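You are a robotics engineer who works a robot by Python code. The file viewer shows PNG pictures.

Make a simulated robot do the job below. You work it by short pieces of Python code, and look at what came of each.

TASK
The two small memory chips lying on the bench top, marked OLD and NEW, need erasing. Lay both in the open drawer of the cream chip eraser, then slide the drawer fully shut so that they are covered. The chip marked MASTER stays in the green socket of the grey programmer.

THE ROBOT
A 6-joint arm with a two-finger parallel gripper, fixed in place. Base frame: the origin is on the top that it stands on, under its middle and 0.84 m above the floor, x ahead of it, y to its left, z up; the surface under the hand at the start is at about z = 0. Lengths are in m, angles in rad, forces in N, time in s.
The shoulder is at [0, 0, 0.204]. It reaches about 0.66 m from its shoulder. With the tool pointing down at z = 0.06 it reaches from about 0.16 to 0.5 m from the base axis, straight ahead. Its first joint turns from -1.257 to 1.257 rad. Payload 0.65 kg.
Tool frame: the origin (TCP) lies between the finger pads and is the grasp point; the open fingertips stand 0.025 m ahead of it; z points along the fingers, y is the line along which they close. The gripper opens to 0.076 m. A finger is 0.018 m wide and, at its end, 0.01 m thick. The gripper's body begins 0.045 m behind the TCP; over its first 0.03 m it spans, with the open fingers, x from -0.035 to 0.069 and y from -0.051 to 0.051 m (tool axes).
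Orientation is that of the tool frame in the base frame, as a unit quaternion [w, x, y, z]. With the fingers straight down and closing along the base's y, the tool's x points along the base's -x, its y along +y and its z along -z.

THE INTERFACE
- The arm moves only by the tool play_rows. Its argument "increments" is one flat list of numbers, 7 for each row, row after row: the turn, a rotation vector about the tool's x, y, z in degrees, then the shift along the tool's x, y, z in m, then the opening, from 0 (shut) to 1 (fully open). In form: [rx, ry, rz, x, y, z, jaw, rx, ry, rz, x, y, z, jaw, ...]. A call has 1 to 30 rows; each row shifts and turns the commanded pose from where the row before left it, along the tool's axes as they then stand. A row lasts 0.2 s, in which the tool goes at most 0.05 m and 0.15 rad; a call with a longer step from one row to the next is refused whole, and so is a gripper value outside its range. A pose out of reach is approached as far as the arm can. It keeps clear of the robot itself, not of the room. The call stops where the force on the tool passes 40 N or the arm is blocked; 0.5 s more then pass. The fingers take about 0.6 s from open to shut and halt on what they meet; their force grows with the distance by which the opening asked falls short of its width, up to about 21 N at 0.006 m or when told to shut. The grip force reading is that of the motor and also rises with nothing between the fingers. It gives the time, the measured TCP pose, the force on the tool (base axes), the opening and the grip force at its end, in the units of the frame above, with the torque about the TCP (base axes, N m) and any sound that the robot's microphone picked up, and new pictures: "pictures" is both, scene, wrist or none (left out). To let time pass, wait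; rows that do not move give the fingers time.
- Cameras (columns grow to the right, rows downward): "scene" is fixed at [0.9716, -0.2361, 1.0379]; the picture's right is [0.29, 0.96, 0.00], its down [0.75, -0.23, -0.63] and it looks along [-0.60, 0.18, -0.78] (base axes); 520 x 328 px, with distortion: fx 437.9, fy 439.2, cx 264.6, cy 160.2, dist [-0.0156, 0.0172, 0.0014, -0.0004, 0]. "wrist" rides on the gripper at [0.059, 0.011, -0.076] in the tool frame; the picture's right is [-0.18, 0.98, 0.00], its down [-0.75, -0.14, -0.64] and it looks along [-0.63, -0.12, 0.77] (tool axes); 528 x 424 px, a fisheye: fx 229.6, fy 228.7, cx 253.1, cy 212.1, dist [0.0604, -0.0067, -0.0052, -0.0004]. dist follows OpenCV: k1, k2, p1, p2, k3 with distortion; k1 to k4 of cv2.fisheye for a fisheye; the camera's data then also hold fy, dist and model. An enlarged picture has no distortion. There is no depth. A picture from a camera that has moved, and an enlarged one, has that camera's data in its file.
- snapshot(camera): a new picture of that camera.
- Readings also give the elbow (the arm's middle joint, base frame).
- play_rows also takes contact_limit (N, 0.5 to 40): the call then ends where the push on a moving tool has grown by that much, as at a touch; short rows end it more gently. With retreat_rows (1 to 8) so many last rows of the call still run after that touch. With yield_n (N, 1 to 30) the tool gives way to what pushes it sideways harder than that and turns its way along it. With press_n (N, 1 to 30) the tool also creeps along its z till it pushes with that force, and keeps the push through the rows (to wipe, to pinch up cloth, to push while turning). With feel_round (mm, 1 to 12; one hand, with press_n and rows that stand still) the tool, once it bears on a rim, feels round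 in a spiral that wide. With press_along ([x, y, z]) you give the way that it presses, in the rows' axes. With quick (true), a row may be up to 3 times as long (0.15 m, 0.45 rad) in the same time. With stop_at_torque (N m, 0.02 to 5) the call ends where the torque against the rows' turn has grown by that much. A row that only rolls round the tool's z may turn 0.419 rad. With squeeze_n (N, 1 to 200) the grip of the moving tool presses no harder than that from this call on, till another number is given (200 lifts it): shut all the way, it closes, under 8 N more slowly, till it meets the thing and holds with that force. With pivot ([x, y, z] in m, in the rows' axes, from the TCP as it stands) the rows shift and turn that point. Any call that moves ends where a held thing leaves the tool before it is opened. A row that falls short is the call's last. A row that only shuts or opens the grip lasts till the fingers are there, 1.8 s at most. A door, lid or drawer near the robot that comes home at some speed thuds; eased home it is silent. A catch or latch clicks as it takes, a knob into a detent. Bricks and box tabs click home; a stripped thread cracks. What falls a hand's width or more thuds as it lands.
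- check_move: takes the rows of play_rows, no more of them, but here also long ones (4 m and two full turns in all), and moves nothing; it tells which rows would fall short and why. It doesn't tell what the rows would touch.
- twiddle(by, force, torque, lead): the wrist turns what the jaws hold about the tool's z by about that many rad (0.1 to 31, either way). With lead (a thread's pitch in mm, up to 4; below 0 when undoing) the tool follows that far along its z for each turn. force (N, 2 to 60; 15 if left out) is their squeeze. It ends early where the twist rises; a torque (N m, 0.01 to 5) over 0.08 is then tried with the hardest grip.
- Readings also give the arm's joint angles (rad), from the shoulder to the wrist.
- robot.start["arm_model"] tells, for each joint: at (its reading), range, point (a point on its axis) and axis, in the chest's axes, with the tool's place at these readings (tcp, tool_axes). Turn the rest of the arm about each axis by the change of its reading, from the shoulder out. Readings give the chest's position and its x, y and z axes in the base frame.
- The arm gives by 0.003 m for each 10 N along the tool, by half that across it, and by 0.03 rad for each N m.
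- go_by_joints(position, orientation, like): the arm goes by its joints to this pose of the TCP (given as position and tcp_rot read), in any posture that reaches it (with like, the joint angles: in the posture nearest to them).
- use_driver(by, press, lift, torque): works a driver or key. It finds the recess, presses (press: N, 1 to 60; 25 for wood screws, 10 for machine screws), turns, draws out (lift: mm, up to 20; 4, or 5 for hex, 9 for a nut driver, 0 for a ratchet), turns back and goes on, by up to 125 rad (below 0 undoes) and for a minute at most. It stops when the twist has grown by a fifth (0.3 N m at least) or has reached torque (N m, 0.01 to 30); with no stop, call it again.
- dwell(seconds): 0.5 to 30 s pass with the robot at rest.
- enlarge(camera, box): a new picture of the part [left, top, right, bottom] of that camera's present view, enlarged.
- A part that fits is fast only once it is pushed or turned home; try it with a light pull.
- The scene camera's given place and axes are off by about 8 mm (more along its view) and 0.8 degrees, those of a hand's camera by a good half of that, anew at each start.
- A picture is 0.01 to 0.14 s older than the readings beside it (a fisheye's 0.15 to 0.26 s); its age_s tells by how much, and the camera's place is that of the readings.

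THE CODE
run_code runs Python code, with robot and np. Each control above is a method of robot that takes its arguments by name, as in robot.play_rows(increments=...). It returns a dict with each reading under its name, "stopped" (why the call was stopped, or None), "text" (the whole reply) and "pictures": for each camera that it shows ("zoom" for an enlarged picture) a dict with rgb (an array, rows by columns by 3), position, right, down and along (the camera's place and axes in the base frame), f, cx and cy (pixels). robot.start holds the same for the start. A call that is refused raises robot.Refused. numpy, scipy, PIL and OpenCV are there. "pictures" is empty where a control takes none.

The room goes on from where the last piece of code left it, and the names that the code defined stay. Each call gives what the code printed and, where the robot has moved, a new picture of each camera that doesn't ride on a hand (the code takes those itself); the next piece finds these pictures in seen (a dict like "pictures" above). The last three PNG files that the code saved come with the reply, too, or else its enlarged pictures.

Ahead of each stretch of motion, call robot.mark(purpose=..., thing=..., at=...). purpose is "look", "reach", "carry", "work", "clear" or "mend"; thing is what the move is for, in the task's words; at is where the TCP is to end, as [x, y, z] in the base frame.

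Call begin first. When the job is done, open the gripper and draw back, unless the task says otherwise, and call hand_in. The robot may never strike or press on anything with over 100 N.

Request:
begin()

```text
The code runs in /workdir/runs/start0.
time_s: 0.0
position: [0.2241, -0.0171, 0.296]
tcp_rot: [0.001, 0.0, 1.0, -0.001]
ft_force: [0.4, -1.1, 0.0]
moment: [0.0, 0.01, -0.01]
width: 0.076
finger_force: 0.0
joint angles: [0.073, -0.325, 0.0, 1.215, 0.0, 1.569, -0.073]
elbow: [-0.0659, 0.005, 0.3925]
chest position: [-0.0014, -0.0006, 0.2037]
chest axes: [[1.0, 0.0, 0.0], [0.0, 1.0, 0.0], [0.0, 0.0, 1.0]]
at 0 s; pictures: scene
```

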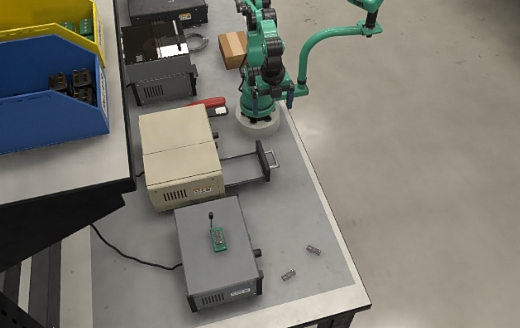

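```python
print(robot.start.keys())
print(robot.start['arm_model'])
for k,v in robot.start['pictures'].items():
    print(k,{a:b for a,b in v.items() if a!='rgb'})
from PIL import Image
z1=robot.enlarge(camera='scene',box=[200,120,300,200])
z2=robot.enlarge(camera='scene',box=[260,230,340,295])
w=robot.snapshot(camera='wrist')
print(z1['text'])
print(w['text'])
Image.fromarray(z1['pictures']['zoom']['rgb']).save('z1.png')
Image.fromarray(z2['pictures']['zoom']['rgb']).save('z2.png')
Image.fromarray(w['pictures']['wrist']['rgb']).save('w.png')
for r in (z1,z2,w):
  for k,v in r['pictures'].items():
    print(k,v['rgb'].shape,{a:b for a,b in v.items() if a!='rgb'})
```

```text
dict_keys(['stopped', 'text', 'time_s', 'position', 'tcp_rot', 'ft_force', 'moment', 'width', 'finger_force', 'joint angles', 'elbow', 'chest position', 'chest axes', 'pictures', 'arm_model'])
{'at': [0.07313, -0.32393, 0.0, 1.21475, 0.00035, 1.56992, -0.07365], 'range': [[-1.20428, 1.20428], [-0.90757, 1.46608], [0.0, 0.0], [0.48869, 2.9147], [-2.86234, 2.86234], [-2.00713, 2.00713], [-3.00197, 3.00197]], 'point': [[0.0, 0.0, -0.104], [0.0, 0.0, 0.0], [-0.0191, 0.0014, 0.0569], [-0.0635, 0.0047, 0.1896], [0.1234, -0.0091, 0.2593], [0.2232, -0.0164, 0.2593], [0.2232, -0.0164, 0.2003]], 'axis': [[0.0, 0.0, -1.0], [0.0, 0.0, 0.0], [0.0, 0.0, 0.0], [0.0, 0.0, 0.0], [0.9973, -0.0731, 0.0], [0.0731, 0.9973, 0.0003], [0.0009, 0.0002, -1.0]], 'slides': [False, False, False, False, False, False, False], 'tcp': [0.2233, -0.0163, 0.0933], 'tool_axes': [[-1.0, -0.0004, -0.0009], [-0.0005, 1.0, 0.0002], [0.0009, 0.0002, -1.0]]}
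scene {'position': array([ 0.9716, -0.2361,  1.0379]), 'right': array([0.2894, 0.9572, 0.    ]), 'down': array([ 0.7469, -0.2258, -0.6254]), 'along': array([-0.5987,  0.181 , -0.7803]), 'f': 437.9, 'cx': 264.6, 'cy': 160.2, 'fy': 439.2, 'dist': array([-0.0156,  0.0172,  0.0014, -0.0004,  0.    ]), 'model': 'radial', 'age_s': 0.088}
wrist {'position': array([ 0.164 , -0.0056,  0.3744]), 'right': array([0.1835, 0.983 , 0.0015]), 'down': array([ 0.7512, -0.1412,  0.6447]), 'along': array([ 0.634 , -0.1171, -0.7644]), 'f': 229.6, 'cx': 253.1, 'cy': 212.1, 'fy': 228.7, 'dist': array([ 0.0604, -0.0067, -0.0052, -0.0004]), 'model': 'fisheye', 'age_s': 0.188}
4.10 times; it has an f, cx and cy of its own
taken
zoom (327, 520, 3) {'position': array([ 0.9716, -0.2361,  1.0379]), 'right': array([0.2894, 0.9572, 0.    ]), 'down': array([ 0.7469, -0.2258, -0.6254]), 'along': array([-0.5987,  0.181 , -0.7803]), 'f': 1795.8, 'cx': 319.7, 'cy': 164.6, 'age_s': 0.088}
zoom (327, 520, 3) {'position': array([ 0.9716, -0.2361,  1.0379]), 'right': array([0.2894, 0.9572, 0.    ]), 'down': array([ 0.7469, -0.2258, -0.6254]), 'along': array([-0.5987,  0.181 , -0.7803]), 'f': 2208.2, 'cx': 81.0, 'cy': -350.9, 'age_s': 0.088}
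wrist (424, 528, 3) {'position': array([ 0.164 , -0.0056,  0.3744]), 'right': array([0.1835, 0.983 , 0.0015]), 'down': array([ 0.7512, -0.1412,  0.6447]), 'along': array([ 0.634 , -0.1171, -0.7644]), 'f': 229.6, 'cx': 253.1, 'cy': 212.1, 'fy': 228.7, 'dist': array([ 0.0604, -0.0067, -0.0052, -0.0004]), 'model': 'fisheye', 'age_s': 0.188}
at 0 s; pictures: z1.png, z2.png, w.png
```

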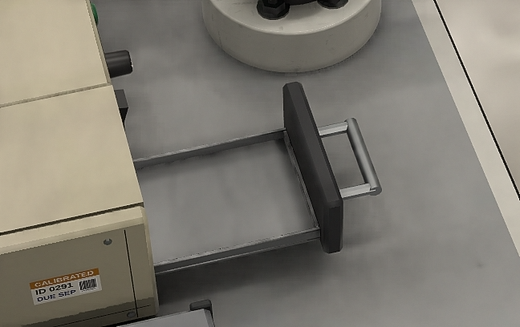

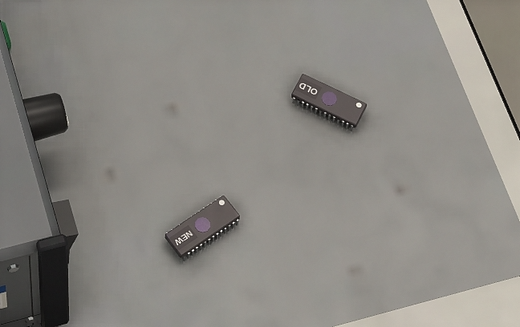

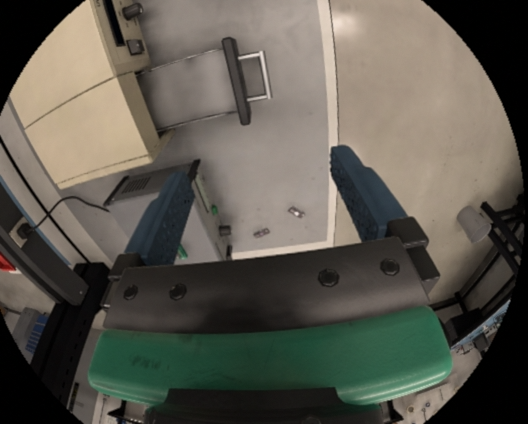

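```python
import cv2
from scipy.spatial.transform import Rotation as R
def ray(c,u,v):
    f=c['f'];fy=c.get('fy',f)
    if c.get('model')=='fisheye':
        K=np.array([[f,0,c['cx']],[0,fy,c['cy']],[0,0,1.]])
        x,y=cv2.fisheye.undistortPoints(np.array([[[u,v]]],float),K,np.array(c['dist'],float))[0,0]
    elif c.get('model')=='radial':
        K=np.array([[f,0,c['cx']],[0,fy,c['cy']],[0,0,1.]])
        x,y=cv2.undistortPoints(np.array([[[u,v]]],float),K,np.array(c['dist'],float))[0,0]
    else:
        x,y=(u-c['cx'])/f,(v-c['cy'])/fy
    d=x*np.array(c['right'])+y*np.array(c['down'])+np.array(c['along'])
    return np.array(c['position']),d/np.linalg.norm(d)
def onz(c,u,v,z=0):
    o,d=ray(c,u,v);return o+d*(z-o[2])/d[2]
def proj(c,p):
    q=np.array(p)-c['position'];q=np.array([q@c['right'],q@c['down'],q@c['along']])
    f=c['f'];fy=c.get('fy',f)
    K=np.array([[f,0,c['cx']],[0,fy,c['cy']],[0,0,1.]])
    if c.get('model')=='fisheye':
        return cv2.fisheye.projectPoints(q.reshape(1,1,3),np.zeros(3),np.zeros(3),K,np.array(c['dist'],float))[0][0,0]
    return cv2.projectPoints(q.reshape(1,1,3),np.zeros(3),np.zeros(3),K,np.array(c.get('dist',np.zeros(5)),float))[0][0,0]
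def tri(*obs):
    A=np.zeros((3,3));b=np.zeros(3);rs=[]
    for c,u,v in obs:
        o,d=ray(c,u,v);M=np.eye(3)-np.outer(d,d);A+=M;b+=M@o;rs.append((M,o))
    p=np.linalg.solve(A,b)
    return p,[float(np.linalg.norm(M@(p-o))) for M,o in rs]
def zoom(cam,box,name,s=2):
    z=robot.enlarge(camera=cam,box=box)['pictures']['zoom']
    im=Image.fromarray(z['rgb']);im=im.resize((im.width*s,im.height*s),Image.LANCZOS);im.save(name)
    z=dict(z);z['f']*=s;z['cx']=z['cx']*s+(s-1)/2;z['cy']=z['cy']*s+(s-1)/2
    if 'fy' in z: z['fy']*=s
    z['rgb']=np.array(im)
    return z
np.set_printoptions(precision=4,suppress=True)
Z1=z1['pictures']['zoom'];Z2=z2['pictures']['zoom'];W0=w['pictures']['wrist'];S0=robot.start['pictures']['scene']
wa=zoom('wrist',[120,15,290,150],'wa.png')
wb=zoom('wrist',[235,185,325,255],'wb.png')
sa=zoom('scene',[200,120,300,200],'sa.png')
for c in (wa,wb,sa): print({a:b for a,b in c.items() if a!='rgb'})
```

```text
{'position': array([ 0.164 , -0.0056,  0.3744]), 'right': array([0.1835, 0.983 , 0.0015]), 'down': array([ 0.7512, -0.1412,  0.6447]), 'along': array([ 0.634 , -0.1171, -0.7644]), 'f': 996.8, 'cx': 850.3, 'cy': 1299.3, 'age_s': 0.188}
{'position': array([ 0.164 , -0.0056,  0.3744]), 'right': array([0.1835, 0.983 , 0.0015]), 'down': array([ 0.7512, -0.1412,  0.6447]), 'along': array([ 0.634 , -0.1171, -0.7644]), 'f': 2608.8, 'cx': 208.5, 'cy': 433.7, 'age_s': 0.188}
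{'position': array([ 0.9716, -0.2361,  1.0379]), 'right': array([0.2894, 0.9572, 0.    ]), 'down': array([ 0.7469, -0.2258, -0.6254]), 'along': array([-0.5987,  0.181 , -0.7803]), 'f': 3591.6, 'cx': 639.9, 'cy': 329.7, 'age_s': 0.088}
at 0 s; pictures: wa.png, wb.png, sa.png
```

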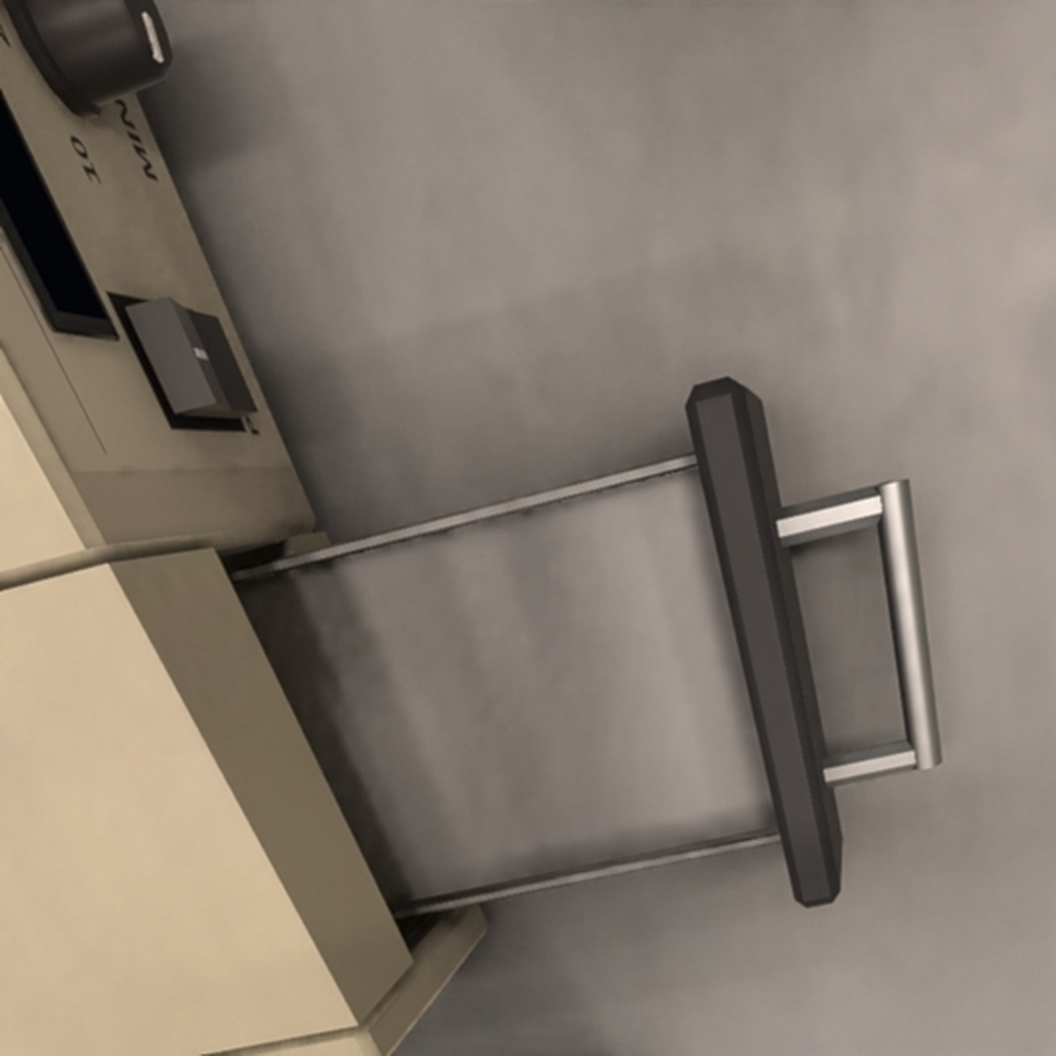

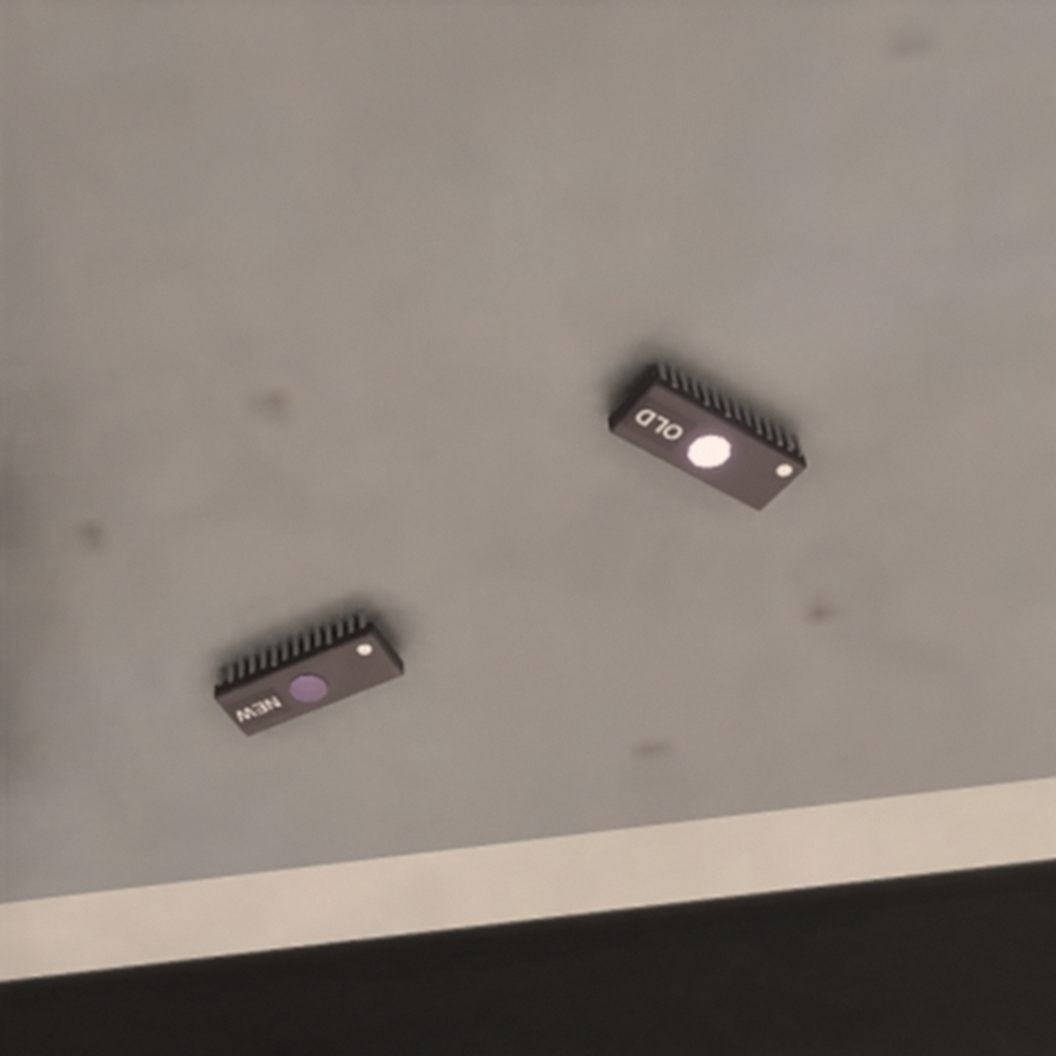

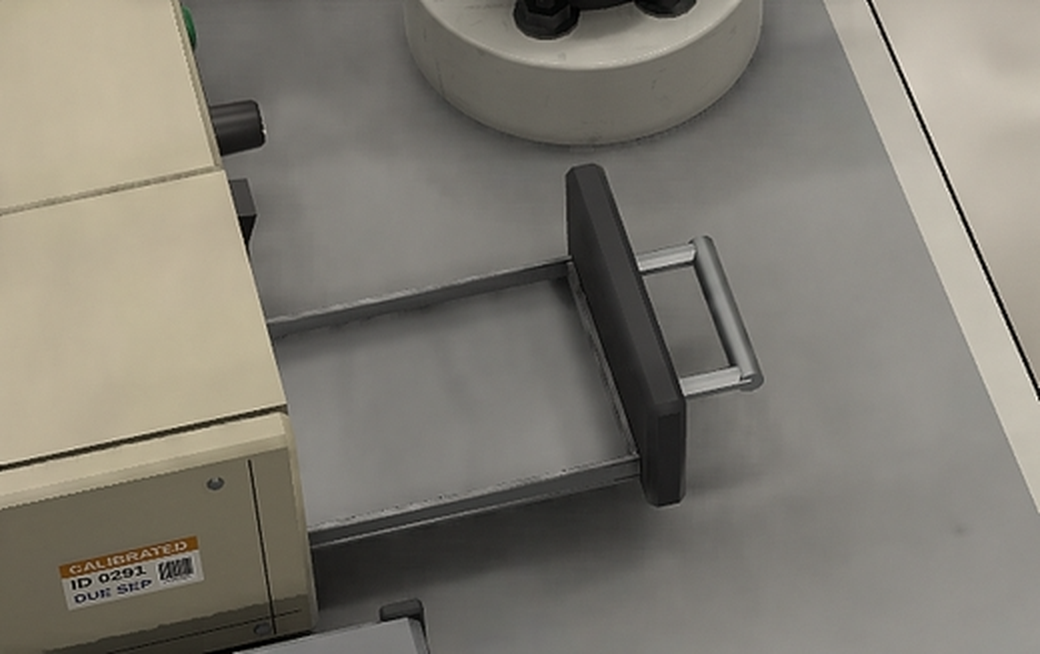

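```python
sb=zoom('scene',[270,235,335,290],'sb.png')
sc=zoom('scene',[170,190,280,310],'sc.png')
sd=zoom('scene',[130,90,300,220],'sd.png')
```

```text
at 0 s; pictures: sb.png, sc.png, sd.png
```

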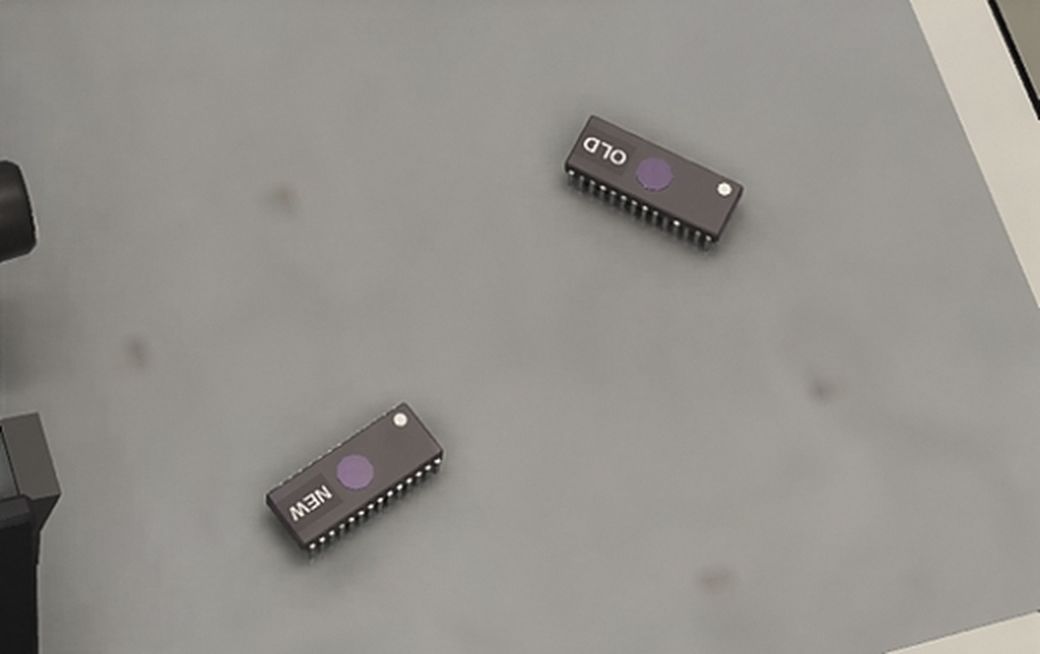

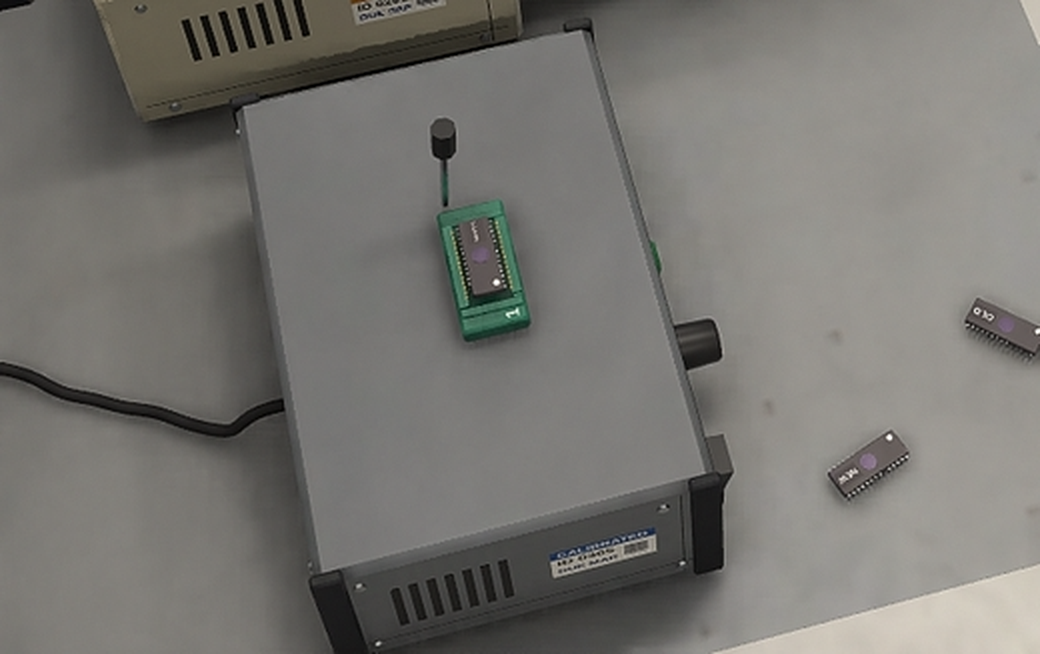

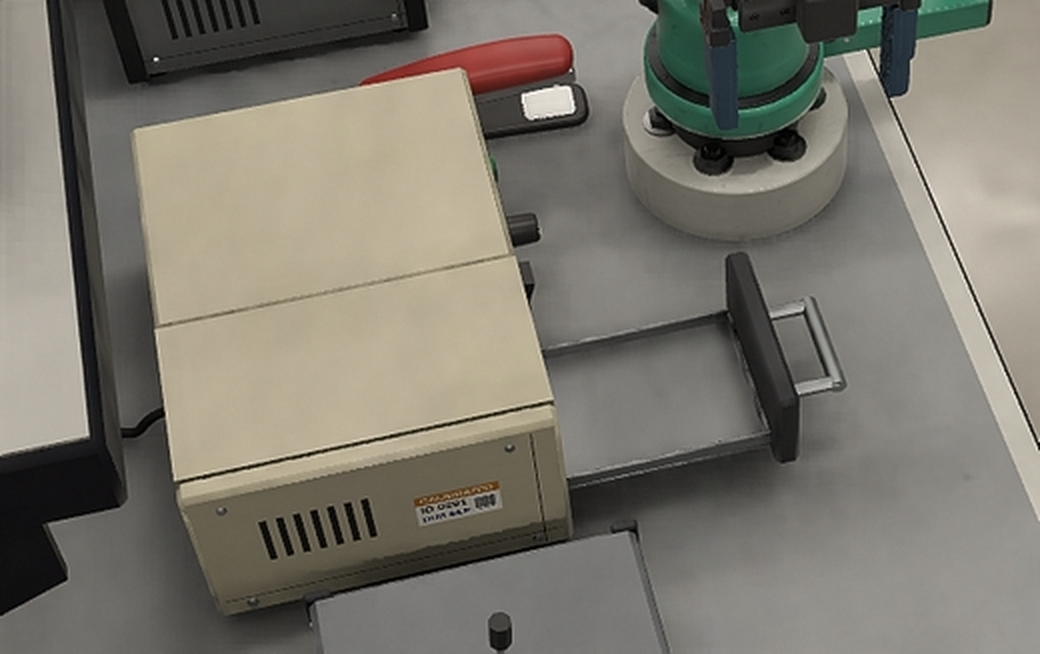

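```python
P={'OLDwin':(sb,654,174,wb,709,451),'OLDdot':(sb,724,189,wb,784,470),'NEWwin':(sb,355,471,wb,308,688),'NEWdot':(sb,400,419,wb,364,649),
's1':(sb,283,197,wb,272,404),'s2':(sb,137,352,wb,92,534),'s3':(sb,822,390,wb,821,611),'s4':(sb,716,580,wb,651,748),
'h1':(sa,702,238,wa,895,482),'h2':(sa,753,374,wa,929,767),'f1':(sa,586,166,wa,713,397),'f2':(sa,668,402,wa,817,903),
't1':(sa,569,258,wa,696,461),'t2':(sa,638,457,wa,778,838),'c1':(sa,224,171,wa,108,564),'c2':(sa,287,405,wa,360,1027)}
for k,v in P.items():
    p,e=tri(v[:3],v[3:]);print(k,p,np.round(e,4))
for nm,c,pts in [('OLD s',sb,[(592,115),(743,186),(719,237),(565,165)]),('OLD w',wb,[(657,378),(806,463),(760,510),(610,427)]),('NEW s',sb,[(267,496),(405,403),(443,450),(303,545)]),('NEW w',wb,[(215,696),(373,635),(403,671),(247,736)])]:
    q=np.array([onz(c,*p,0.008) for p in pts]);print(nm,q.mean(0),[round(np.linalg.norm(q[i]-q[(i+1)%4]),4) for i in range(4)]);d=q[1]-q[0]+q[2]-q[3];print(np.degrees(np.arctan2(d[1],d[0])))
```

```text
OLDwin [0.4977 0.035  0.0003] [0.0059 0.0059]
OLDdot [ 0.5055  0.0486 -0.0001] [0.0058 0.0058]
NEWwin [ 0.5443 -0.0497  0.0026] [0.0056 0.0056]
NEWdot [ 0.5359 -0.0369  0.0021] [0.0057 0.0057]
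s1 [ 0.4758 -0.0441 -0.0051] [0.0068 0.0068]
s2 [ 0.5014 -0.085  -0.0047] [0.0062 0.0062]
s3 [ 0.5524  0.0546 -0.0082] [0.0049 0.0049]
s4 [ 0.5857  0.0172 -0.0072] [0.0048 0.0048]
h1 [0.1738 0.0164 0.0463] [0.0116 0.0116]
h2 [0.2398 0.0154 0.0468] [0.0107 0.0107]
f1 [ 0.1531 -0.0215  0.0789] [0.0124 0.0124]
f2 [ 0.2633 -0.023   0.0761] [0.0105 0.0105]
t1 [ 0.1624 -0.0317  0.0425] [0.0131 0.0131]
t2 [ 0.2543 -0.0328  0.0381] [0.0123 0.0123]
c1 [ 0.1582 -0.145   0.1276] [0.0092 0.0092]
c2 [ 0.2586 -0.148   0.1212] [0.0089 0.0089]
OLD s [0.5018 0.039  0.008 ] [np.float64(0.036), np.float64(0.0136), np.float64(0.0364), np.float64(0.0138)]
44.98819156887446
OLD w [0.4877 0.0285 0.008 ] [np.float64(0.0362), np.float64(0.0136), np.float64(0.0366), np.float64(0.0137)]
45.33014955759796
NEW s [ 0.5479 -0.0454  0.008 ] [np.float64(0.0361), np.float64(0.013), np.float64(0.0365), np.float64(0.0129)]
108.15585038753007
NEW w [ 0.5362 -0.0541  0.008 ] [np.float64(0.0354), np.float64(0.0119), np.float64(0.0361), np.float64(0.0134)]
109.46808701217209
at 0 s; pictures: none, as the robot has not moved
```

```python
se=zoom('scene',[230,70,315,135],'se.png')
wl=zoom('wrist',[145,150,215,220],'wl.png')
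wr=zoom('wrist',[315,130,385,200],'wr.png')
def pose(r):
    q=r['tcp_rot'];return np.array(r['position'],float),R.from_quat([q[1],q[2],q[3],q[0]]).as_matrix()
p0,R0=pose(robot.start);print(p0,R0,robot.start['position'],robot.start['tcp_rot'])
for s in (-1,1):
  for x in (-.009,.009):
    for t in (0.038,0.048):
      p=p0+R0@[x,s*t,0.025]
      print(s,x,t,proj(se,p),proj(wl if s<0 else wr,p))
print(proj(se,[0,0,0]))
```

```text
[ 0.2241 -0.0171  0.296 ] [[-1.     0.     0.002]
 [-0.     1.    -0.002]
 [-0.002 -0.002 -1.   ]] [0.2241, -0.0171, 0.296] [0.001, 0.0, 1.0, -0.001]
-1 -0.009 0.038 [273.4274 444.7178] [707.975  741.6293]
-1 -0.009 0.048 [233.6859 453.1828] [484.2951 776.7809]
-1 0.009 0.038 [253.8655 394.6647] [538.5129 371.1179]
-1 0.009 0.048 [214.4879 402.9607] [294.9767 413.267 ]
1 -0.009 0.038 [571.1003 381.3134] [127.8838 745.0562]
1 -0.009 0.048 [609.703 373.091] [364.0301 707.9456]
1 0.009 0.038 [548.8561 332.5167] [136.951  357.4528]
1 0.009 0.048 [587.1165 324.4561] [398.253 312.229]
[270.1751 509.1319]
at 0 s; pictures: se.png, wl.png, wr.png
```

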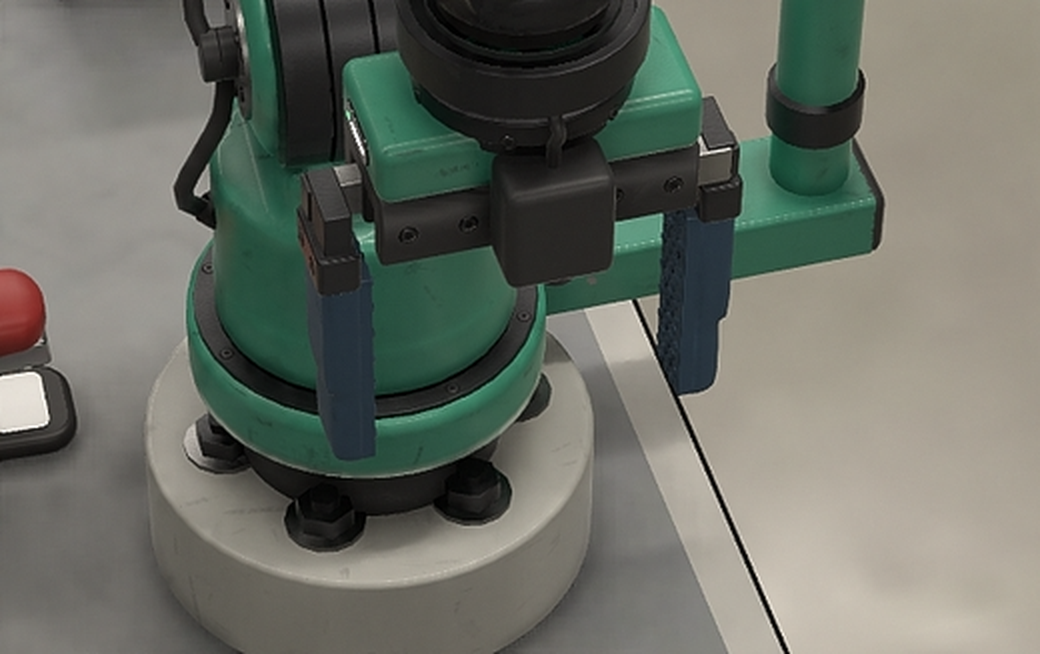

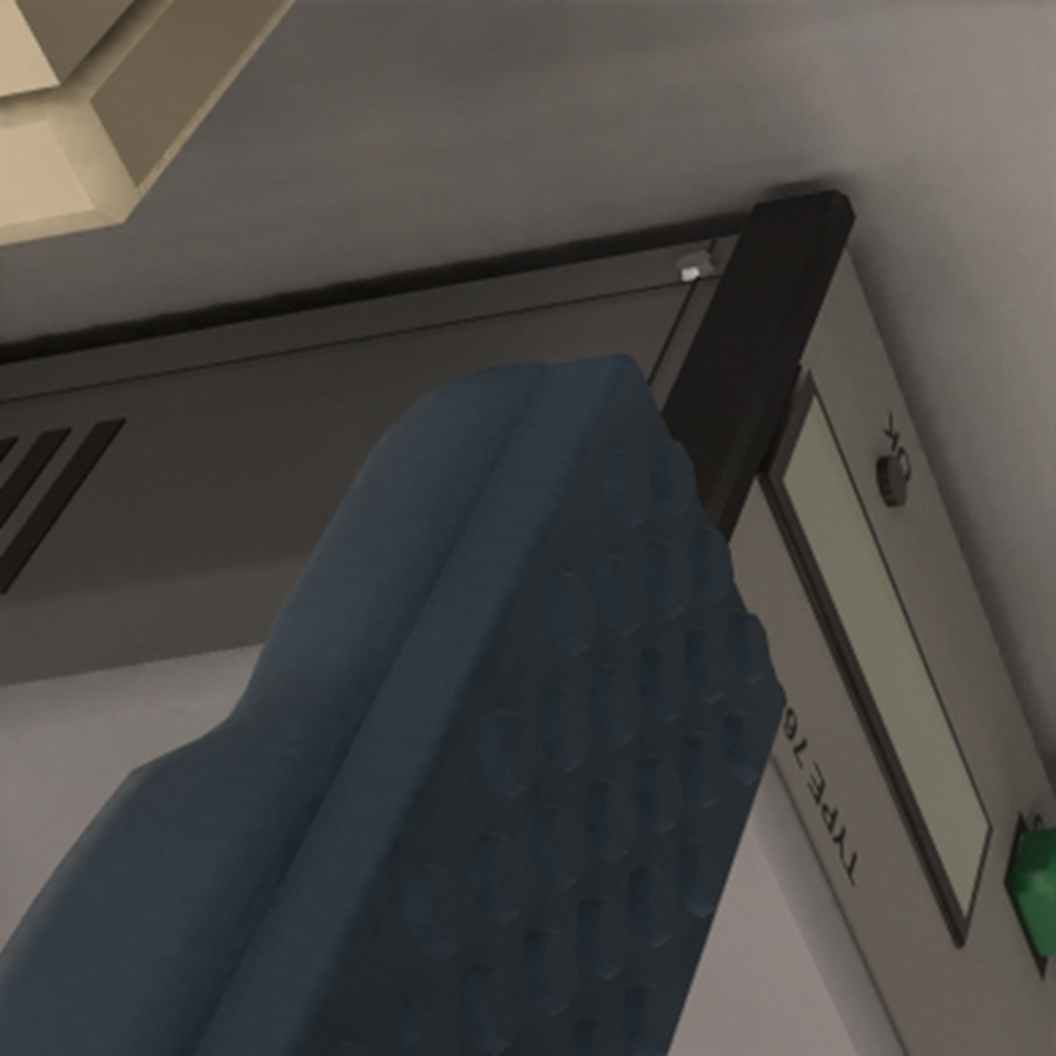

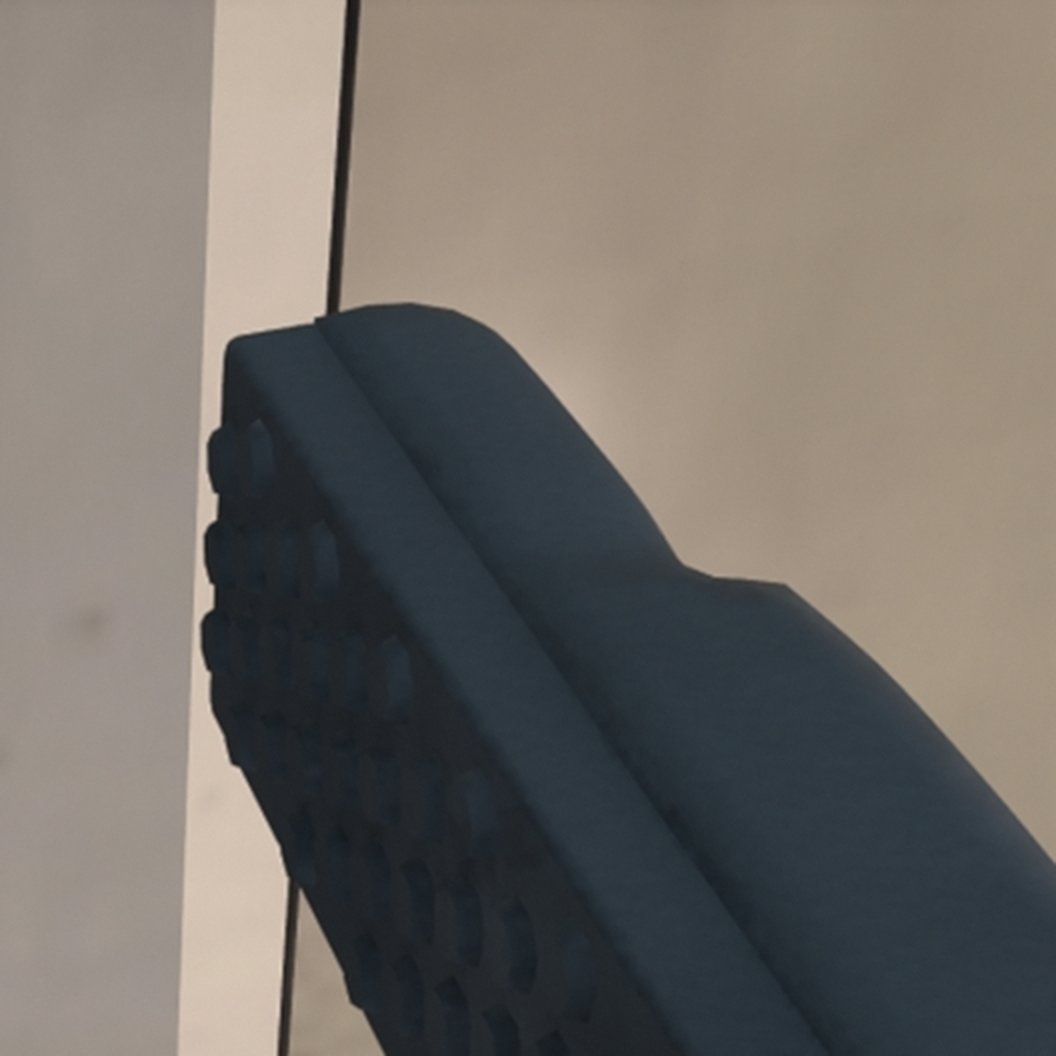

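```python
from scipy.optimize import least_squares
def axes(c):
    M=np.array([c['right'],c['down'],c['along']]).T
    U,_,Vt=np.linalg.svd(M);return U@Vt
def isscene(c): return np.linalg.norm(np.array(c['position'])-S0['position'])<1e-3
def corr(c,X):
    x=X[:6] if isscene(c) else X[6:12]
    M=axes(c);d=dict(c);d['position']=np.array(c['position'])+M@x[:3]
    M2=M@R.from_rotvec(x[3:]).as_matrix();d['right'],d['down'],d['along']=M2.T
    return d
def pj(c,p):
    q=np.array(p)-c['position'];z=q@c['along']
    return np.array([c['cx']+c['f']*(q@c['right'])/z,c['cy']+c['f']*(q@c['down'])/z])
OBS={k:[v[:3],v[3:]] for k,v in P.items()}
SIG={k:(2 if k[:3] in('OLD','NEW') else 4) for k in OBS}
ZP={k:(0.0,0.001) for k in ('s1','s2','s3','s4')}
pt=np.array([0.2233,-0.0165,0.2973]);Rt=np.diag([-1.,1,-1])
KN=[(se,374,456,pt+Rt@[-.009,-.038,.025],4),(se,675,395,pt+Rt@[-.009,.038,.025],4),
(wl,630,355,pt+Rt@[.009,-.038,.025],20),(wl,786,700,pt+Rt@[-.009,-.038,.025],20),(wr,228,339,pt+Rt@[.009,.038,.025],20),(wr,212,705,pt+Rt@[-.009,.038,.025],20)]
bot=[(440,95),(480,121),(530,139),(590,145),(650,137),(700,116),(740,80)]
top=[(147,430),(175,507),(240,562),(300,582),(370,587),(450,573),(520,540),(575,483),(593,420)]
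def solve():
    names=list(OBS)
    def res(X):
        r=[X[:3]/0.008,X[3:6]/0.014,X[6:9]/0.004,X[9:12]/0.008]
        for c,u,v,p,s in KN: r.append((pj(corr(c,X),p)-[u,v])/s)
        c=corr(sa,X);r.append([(np.linalg.norm(onz(c,*b,0)[:2])-X[12])/0.0015 for b in bot])
        c=corr(se,X);r.append([(np.linalg.norm(onz(c,*b,X[13])[:2])-X[12])/0.0015 for b in top])
        for i,k in enumerate(names):
            p=X[14+3*i:17+3*i]
            for c,u,v in OBS[k]: r.append((pj(corr(c,X),p)-[u,v])/SIG.get(k,4))
            if k in ZP: r.append([(p[2]-ZP[k][0])/ZP[k][1]])
        return np.concatenate(r)
    X=np.r_[np.zeros(12),0.07,0.04,np.concatenate([tri(*OBS[k])[0] for k in names])]
    s=least_squares(res,X,x_scale=0.01)
    sd_=np.sqrt(np.diag(np.linalg.inv(s.jac.T@s.jac)))
    print('cost',s.cost,len(s.fun)-len(X));print(s.x[:14]);print(sd_[:14])
    for i,k in enumerate(names): print(k,s.x[14+3*i:17+3*i],sd_[14+3*i:17+3*i])
    return s
s=solve();X=s.x
print(np.round(s.fun,1))
```

```text
cost 8.685822999466808 46
[ 0.002  -0.0041 -0.0013  0.0001 -0.0227 -0.0181 -0.0021  0.0013 -0.0014
  0.0011 -0.0075  0.002   0.0707  0.0447]
[0.0033 0.004  0.0056 0.0033 0.0027 0.0057 0.0009 0.0007 0.001  0.0041
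 0.0059 0.0037 0.0009 0.0011]
OLDwin [0.489  0.0227 0.0084] [0.002  0.0022 0.0009]
OLDdot [0.4964 0.0362 0.0083] [0.0021 0.0022 0.0009]
NEWwin [ 0.5372 -0.0605  0.008 ] [0.0023 0.0024 0.0009]
NEWdot [ 0.5285 -0.0478  0.0079] [0.0022 0.0024 0.0009]
s1 [ 0.4692 -0.0557  0.0003] [0.002  0.0022 0.0008]
s2 [ 0.4955 -0.0961 -0.0001] [0.0022 0.0023 0.0008]
s3 [0.5428 0.0425 0.    ] [0.0024 0.0025 0.0008]
s4 [ 0.5767  0.0062 -0.0001] [0.0025 0.0026 0.0008]
h1 [0.1696 0.0012 0.0544] [0.0012 0.0012 0.0026]
h2 [0.2347 0.0008 0.0553] [0.0013 0.0014 0.0022]
f1 [ 0.1473 -0.0362  0.0804] [0.0012 0.001  0.0026]
f2 [ 0.258  -0.0366  0.0815] [0.0013 0.0013 0.002 ]
t1 [ 0.1563 -0.0469  0.0434] [0.0013 0.0012 0.0027]
t2 [ 0.2489 -0.0468  0.0425] [0.0014 0.0015 0.0022]
c1 [ 0.1504 -0.1635  0.1194] [0.0013 0.0013 0.0021]
c2 [ 0.2547 -0.1633  0.1194] [0.0014 0.0014 0.0018]
[ 0.3 -0.5 -0.2  0.  -1.6 -1.3 -0.5  0.3 -0.3  0.1 -0.9  0.2  0.4 -0.4
 -0.2  0.1 -0.1 -0.5  0.3  0.8 -0.1 -0.7 -0.1  0.6  0.2 -0.5 -0.6 -0.4
  0.2  0.7  0.6 -0.2 -0.2  0.7  0.6  0.1 -0.5 -0.6 -0.3  0.3  0.3 -0.1
 -0.3 -0.   0.2 -0.1 -0.2 -0.  -0.2  0.   0.2  0.  -0.1  0.   0.1  0.
 -0.1  0.2  0.1 -0.2  0.3  0.1 -0.1 -0.1  0.1 -0.1  0.1 -0.  -0.1 -0.
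  0.  -0.2 -0.   0.2  0.1 -0.1  0.5 -0.  -0.3 -0.   0.2 -0.  -0.1 -0.
  0.   0.  -0.  -0.   0.   0.  -0.  -0.  -0.8 -0.1  0.5  0.  -1.3 -0.1
  1.2  0.1  0.4  0.3 -0.3 -0.   0.3  0.1 -0.3 -0. ]
at 0 s; pictures: none, as the robot has not moved
```

```python
for nm,c,pts in [('OLD s',sb,[(592,115),(743,186),(719,237),(565,165)]),('OLD w',wb,[(657,378),(806,463),(760,510),(610,427)]),('NEW s',sb,[(267,496),(405,403),(443,450),(303,545)]),('NEW w',wb,[(215,696),(373,635),(403,671),(247,736)])]:
    q=np.array([onz(corr(c,X),*p,0.008) for p in pts]);d=q[1]-q[0]+q[2]-q[3];print(nm,q.mean(0),np.degrees(np.arctan2(d[1],d[0])))
c=corr(sc,X)
print('prog foot',onz(c,722,570,0.003))
for z in (0.03,0.05,0.07,0.08,0.09): print(z,'top corner',onz(c,722,478,z),onz(c,592,22,z),'knob',onz(c,722,342,z),'switch',onz(c,733,470,z))
print('tray side bottom',[ (z,onz(corr(sa,X),638,478,z)) for z in (0.025,0.03,0.035)])
print('tray floor near wall',[ (z,onz(corr(sa,X),565,275,z)) for z in (0.03,0.033,0.036)])
def ori(close_deg,tilt_deg,side_deg=0):
    a=np.radians(close_deg);y=np.array([np.cos(a),np.sin(a),0]);z=np.array([0,0,-1.]);x=np.cross(y,z)
    return np.array([x,y,z]).T@R.from_rotvec([0,-np.radians(tilt_deg),0]).as_matrix()@R.from_rotvec([np.radians(side_deg),0,0]).as_matrix()
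print(ori(90,20))
def rows_from(p,Rm,poses):
    out=[]
    for q,Q,j in poses:
        out+=list(np.degrees(R.from_matrix(Rm.T@Q).as_rotvec()))+list(Rm.T@(np.array(q)-p))+[float(j)]
        p,Rm=np.array(q),Q
    return [float(v) for v in out]
def tcp_for(tip,Q): return np.array(tip)-Q[:,2]*0.025
for nm,tip,a,ts in [('OLD',[0.489,0.0227,0.002],45,(0,5,10,15)),('NEW',[0.539,-0.0605,0.004],109,(14,17,20,23)),('pO',[0.183,-0.10,0.035],90,(0,10,15)),('pN',[0.224,-0.10,0.038],90,(17,20,23))]:
    for t in ts:
        Q=ori(a,t);r=robot.check_move(increments=rows_from(p0,R0,[(tcp_for(tip,Q)+[0,0,0.07],Q,0.7),(tcp_for(tip,Q),Q,0.7)]))
        wrist=np.array(tip)-Q[:,2]*0.191
        print(nm,t,round(np.linalg.norm(wrist-[0,0,0.204]),3),r['text'])
```

```text
OLD s [0.4892 0.0226 0.008 ] 46.44335985821798
OLD w [0.488  0.0229 0.008 ] 45.103756369097745
NEW s [ 0.5376 -0.0606  0.008 ] 109.6800332787331
NEW w [ 0.5364 -0.0603  0.008 ] 109.27939355103435
prog foot [ 0.5669 -0.1379  0.003 ]
0.03 top corner [ 0.5366 -0.1295  0.03  ] [ 0.282 -0.13   0.03 ] knob [ 0.4724 -0.1123  0.03  ] switch [ 0.5343 -0.1238  0.03  ]
0.05 top corner [ 0.5452 -0.1315  0.05  ] [ 0.2956 -0.132   0.05  ] knob [ 0.4823 -0.1147  0.05  ] switch [ 0.5429 -0.1259  0.05  ]
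0.07 top corner [ 0.5538 -0.1336  0.07  ] [ 0.3092 -0.1341  0.07  ] knob [ 0.4921 -0.1171  0.07  ] switch [ 0.5515 -0.1281  0.07  ]
0.08 top corner [ 0.5581 -0.1346  0.08  ] [ 0.316  -0.1351  0.08  ] knob [ 0.497  -0.1183  0.08  ] switch [ 0.5558 -0.1292  0.08  ]
0.09 top corner [ 0.5623 -0.1356  0.09  ] [ 0.3228 -0.1361  0.09  ] knob [ 0.5019 -0.1195  0.09  ] switch [ 0.5601 -0.1303  0.09  ]
tray side bottom [(0.025, array([ 0.2458, -0.0442,  0.025 ])), (0.03, array([ 0.2493, -0.0451,  0.03  ])), (0.035, array([ 0.2529, -0.0461,  0.035 ]))]
tray floor near wall [(0.03, array([ 0.1534, -0.0467,  0.03  ])), (0.033, array([ 0.1558, -0.0473,  0.033 ])), (0.036, array([ 0.1582, -0.0478,  0.036 ]))]
[[-0.9397  0.      0.342 ]
 [ 0.      1.     -0.    ]
 [-0.342   0.     -0.9397]]
OLD 0 0.49 every row is in reach
OLD 5 0.479 every row is in reach
OLD 10 0.468 every row is in reach
OLD 15 0.458 every row is in reach
NEW 14 0.501 would fall short: row 1, 2 (row 1: joint 2 at its end (1 is at the shoulder); short by 0.004 m and 0.0 rad; no clear posture reaches the last pose from here; it does with the tool turned by [-0.105, -0.227, -0.052] rad about the base axes)
NEW 17 0.493 every row is in reach
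NEW 20 0.485 every row is in reach
NEW 23 0.477 every row is in reach
pO 0 0.21 every row is in reach
pO 10 0.181 every row is in reach
pO 15 0.168 every row is in reach
pN 17 0.196 every row is in reach
pN 20 0.188 every row is in reach
pN 23 0.18 every row is in reach
at 0 s; pictures: scene
```

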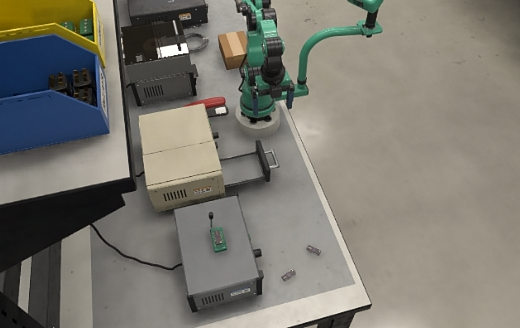

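```python
from scipy.spatial.transform import Slerp
from math import comb
CMD={'p':p0.copy(),'R':R0.copy(),'j':1.0}
CMD['p']=np.array([0.2233,-0.0165,0.2973]);CMD['R']=np.diag([-1.,1,-1])
def sstep(t): t=np.clip(t,0,1);return t*t*(3-2*t)
def path(ctrl,Q,jaw,step=0.04,rot=(0,1),jw=(0,1),start=None,nmin=3):
    st=start or CMD
    C=np.array([st['p']]+[np.array(c,float) for c in ctrl]);n=len(C)-1
    u=np.linspace(0,1,400)[:,None];B=sum(comb(n,i)*u**i*(1-u)**(n-i)*C[i] for i in range(n+1))
    L=np.r_[0,np.cumsum(np.linalg.norm(np.diff(B,axis=0),axis=1))]
    sl=Slerp([0,1],R.from_matrix([st['R'],Q]))
    for N in range(nmin,31):
        ss=sstep(np.arange(N+1)/N)*0.8+0.2*np.arange(N+1)/N
        ps=np.array([np.interp(ss*L[-1],L,B[:,k]) for k in range(3)]).T
        a=np.clip((ss-rot[0])/(rot[1]-rot[0]),0,1);Rs=sl(a)
        if np.linalg.norm(np.diff(ps,axis=0),axis=1).max()<=step and (Rs[:-1].inv()*Rs[1:]).magnitude().max()<=0.13: break
    js=st['j']+(jaw-st['j'])*np.clip((ss-jw[0])/(jw[1]-jw[0]),0,1)
    return [(ps[i],Rs[i].as_matrix(),js[i]) for i in range(1,N+1)]
def play(poses,**kw):
    r=robot.play_rows(increments=rows_from(CMD['p'],CMD['R'],poses),**kw)
    p,Q=pose(r)
    print(r['text']);print('err',p-poses[-1][0],R.from_matrix(Q@poses[-1][1].T).as_rotvec(),'tip',p+Q[:,2]*0.025)
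    if r['stopped']: CMD.update(p=p,R=Q,j=poses[-1][2])
    else: CMD.update(p=np.array(poses[-1][0]),R=poses[-1][1],j=poses[-1][2])
    return r
QO=ori(45.8,6)
gO=tcp_for([0.489,0.0227,0.0025],QO)
pre=gO+[0,0,0.04]
ps=path([pre+[-0.02,0,0.11],pre],QO,0.68,rot=(0,0.92),jw=(0.3,0.8))
print(len(ps),robot.check_move(increments=rows_from(CMD['p'],CMD['R'],ps))['text'])
robot.mark(purpose='reach',thing='memory chip marked OLD',at=[float(v) for v in gO])
r=play(ps)
W1=robot.snapshot(camera='wrist')['pictures']['wrist']
Image.fromarray(W1['rgb']).resize((1056,848),Image.LANCZOS).save('w1.png')
def zoom_at(cam,C,p,h,name):
    u,v=proj(corr(C,X),p);return zoom(cam,[int(u-h),int(v-h),int(u+h),int(v+h)],name)
w1a=zoom_at('wrist',W1,[0.489,0.0227,0.008],45,'w1a.png')
s1a=zoom_at('scene',S0,[0.489,0.0227,0.07],50,'s1a.png')
print(pj(corr(w1a,X),X[14:17]),pj(corr(w1a,X),X[17:20]))
```

```text
13 every row is in reach
time_s: 3.0
position: [0.4882, 0.0257, 0.0673]
tcp_rot: [0.049, 0.374, 0.926, -0.019]
ft_force: [0.1, 0.7, -0.4]
moment: [0.02, -0.01, 0.0]
width: 0.0508
finger_force: 0.1
joint angles: [-0.079, 1.166, 0.0, 1.827, -0.079, 1.503, 0.85]
elbow: [0.1831, 0.0157, 0.2815]
joints allow a turn about the tool's z of: [2.094, -3.84]
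chest position: [-0.0014, -0.0006, 0.2037]
chest axes: [[1.0, 0.0, 0.0], [0.0, 1.0, 0.0], [0.0, 0.0, 1.0]]
err [ 0.0011  0.0012 -0.0001] [ 0.0008 -0.0013  0.0038] tip [0.4901 0.0239 0.0424]
[532.9582 566.8065] [776.8174 455.3614]
at 3 s; pictures: scene, w1.png, w1a.png, s1a.png
```

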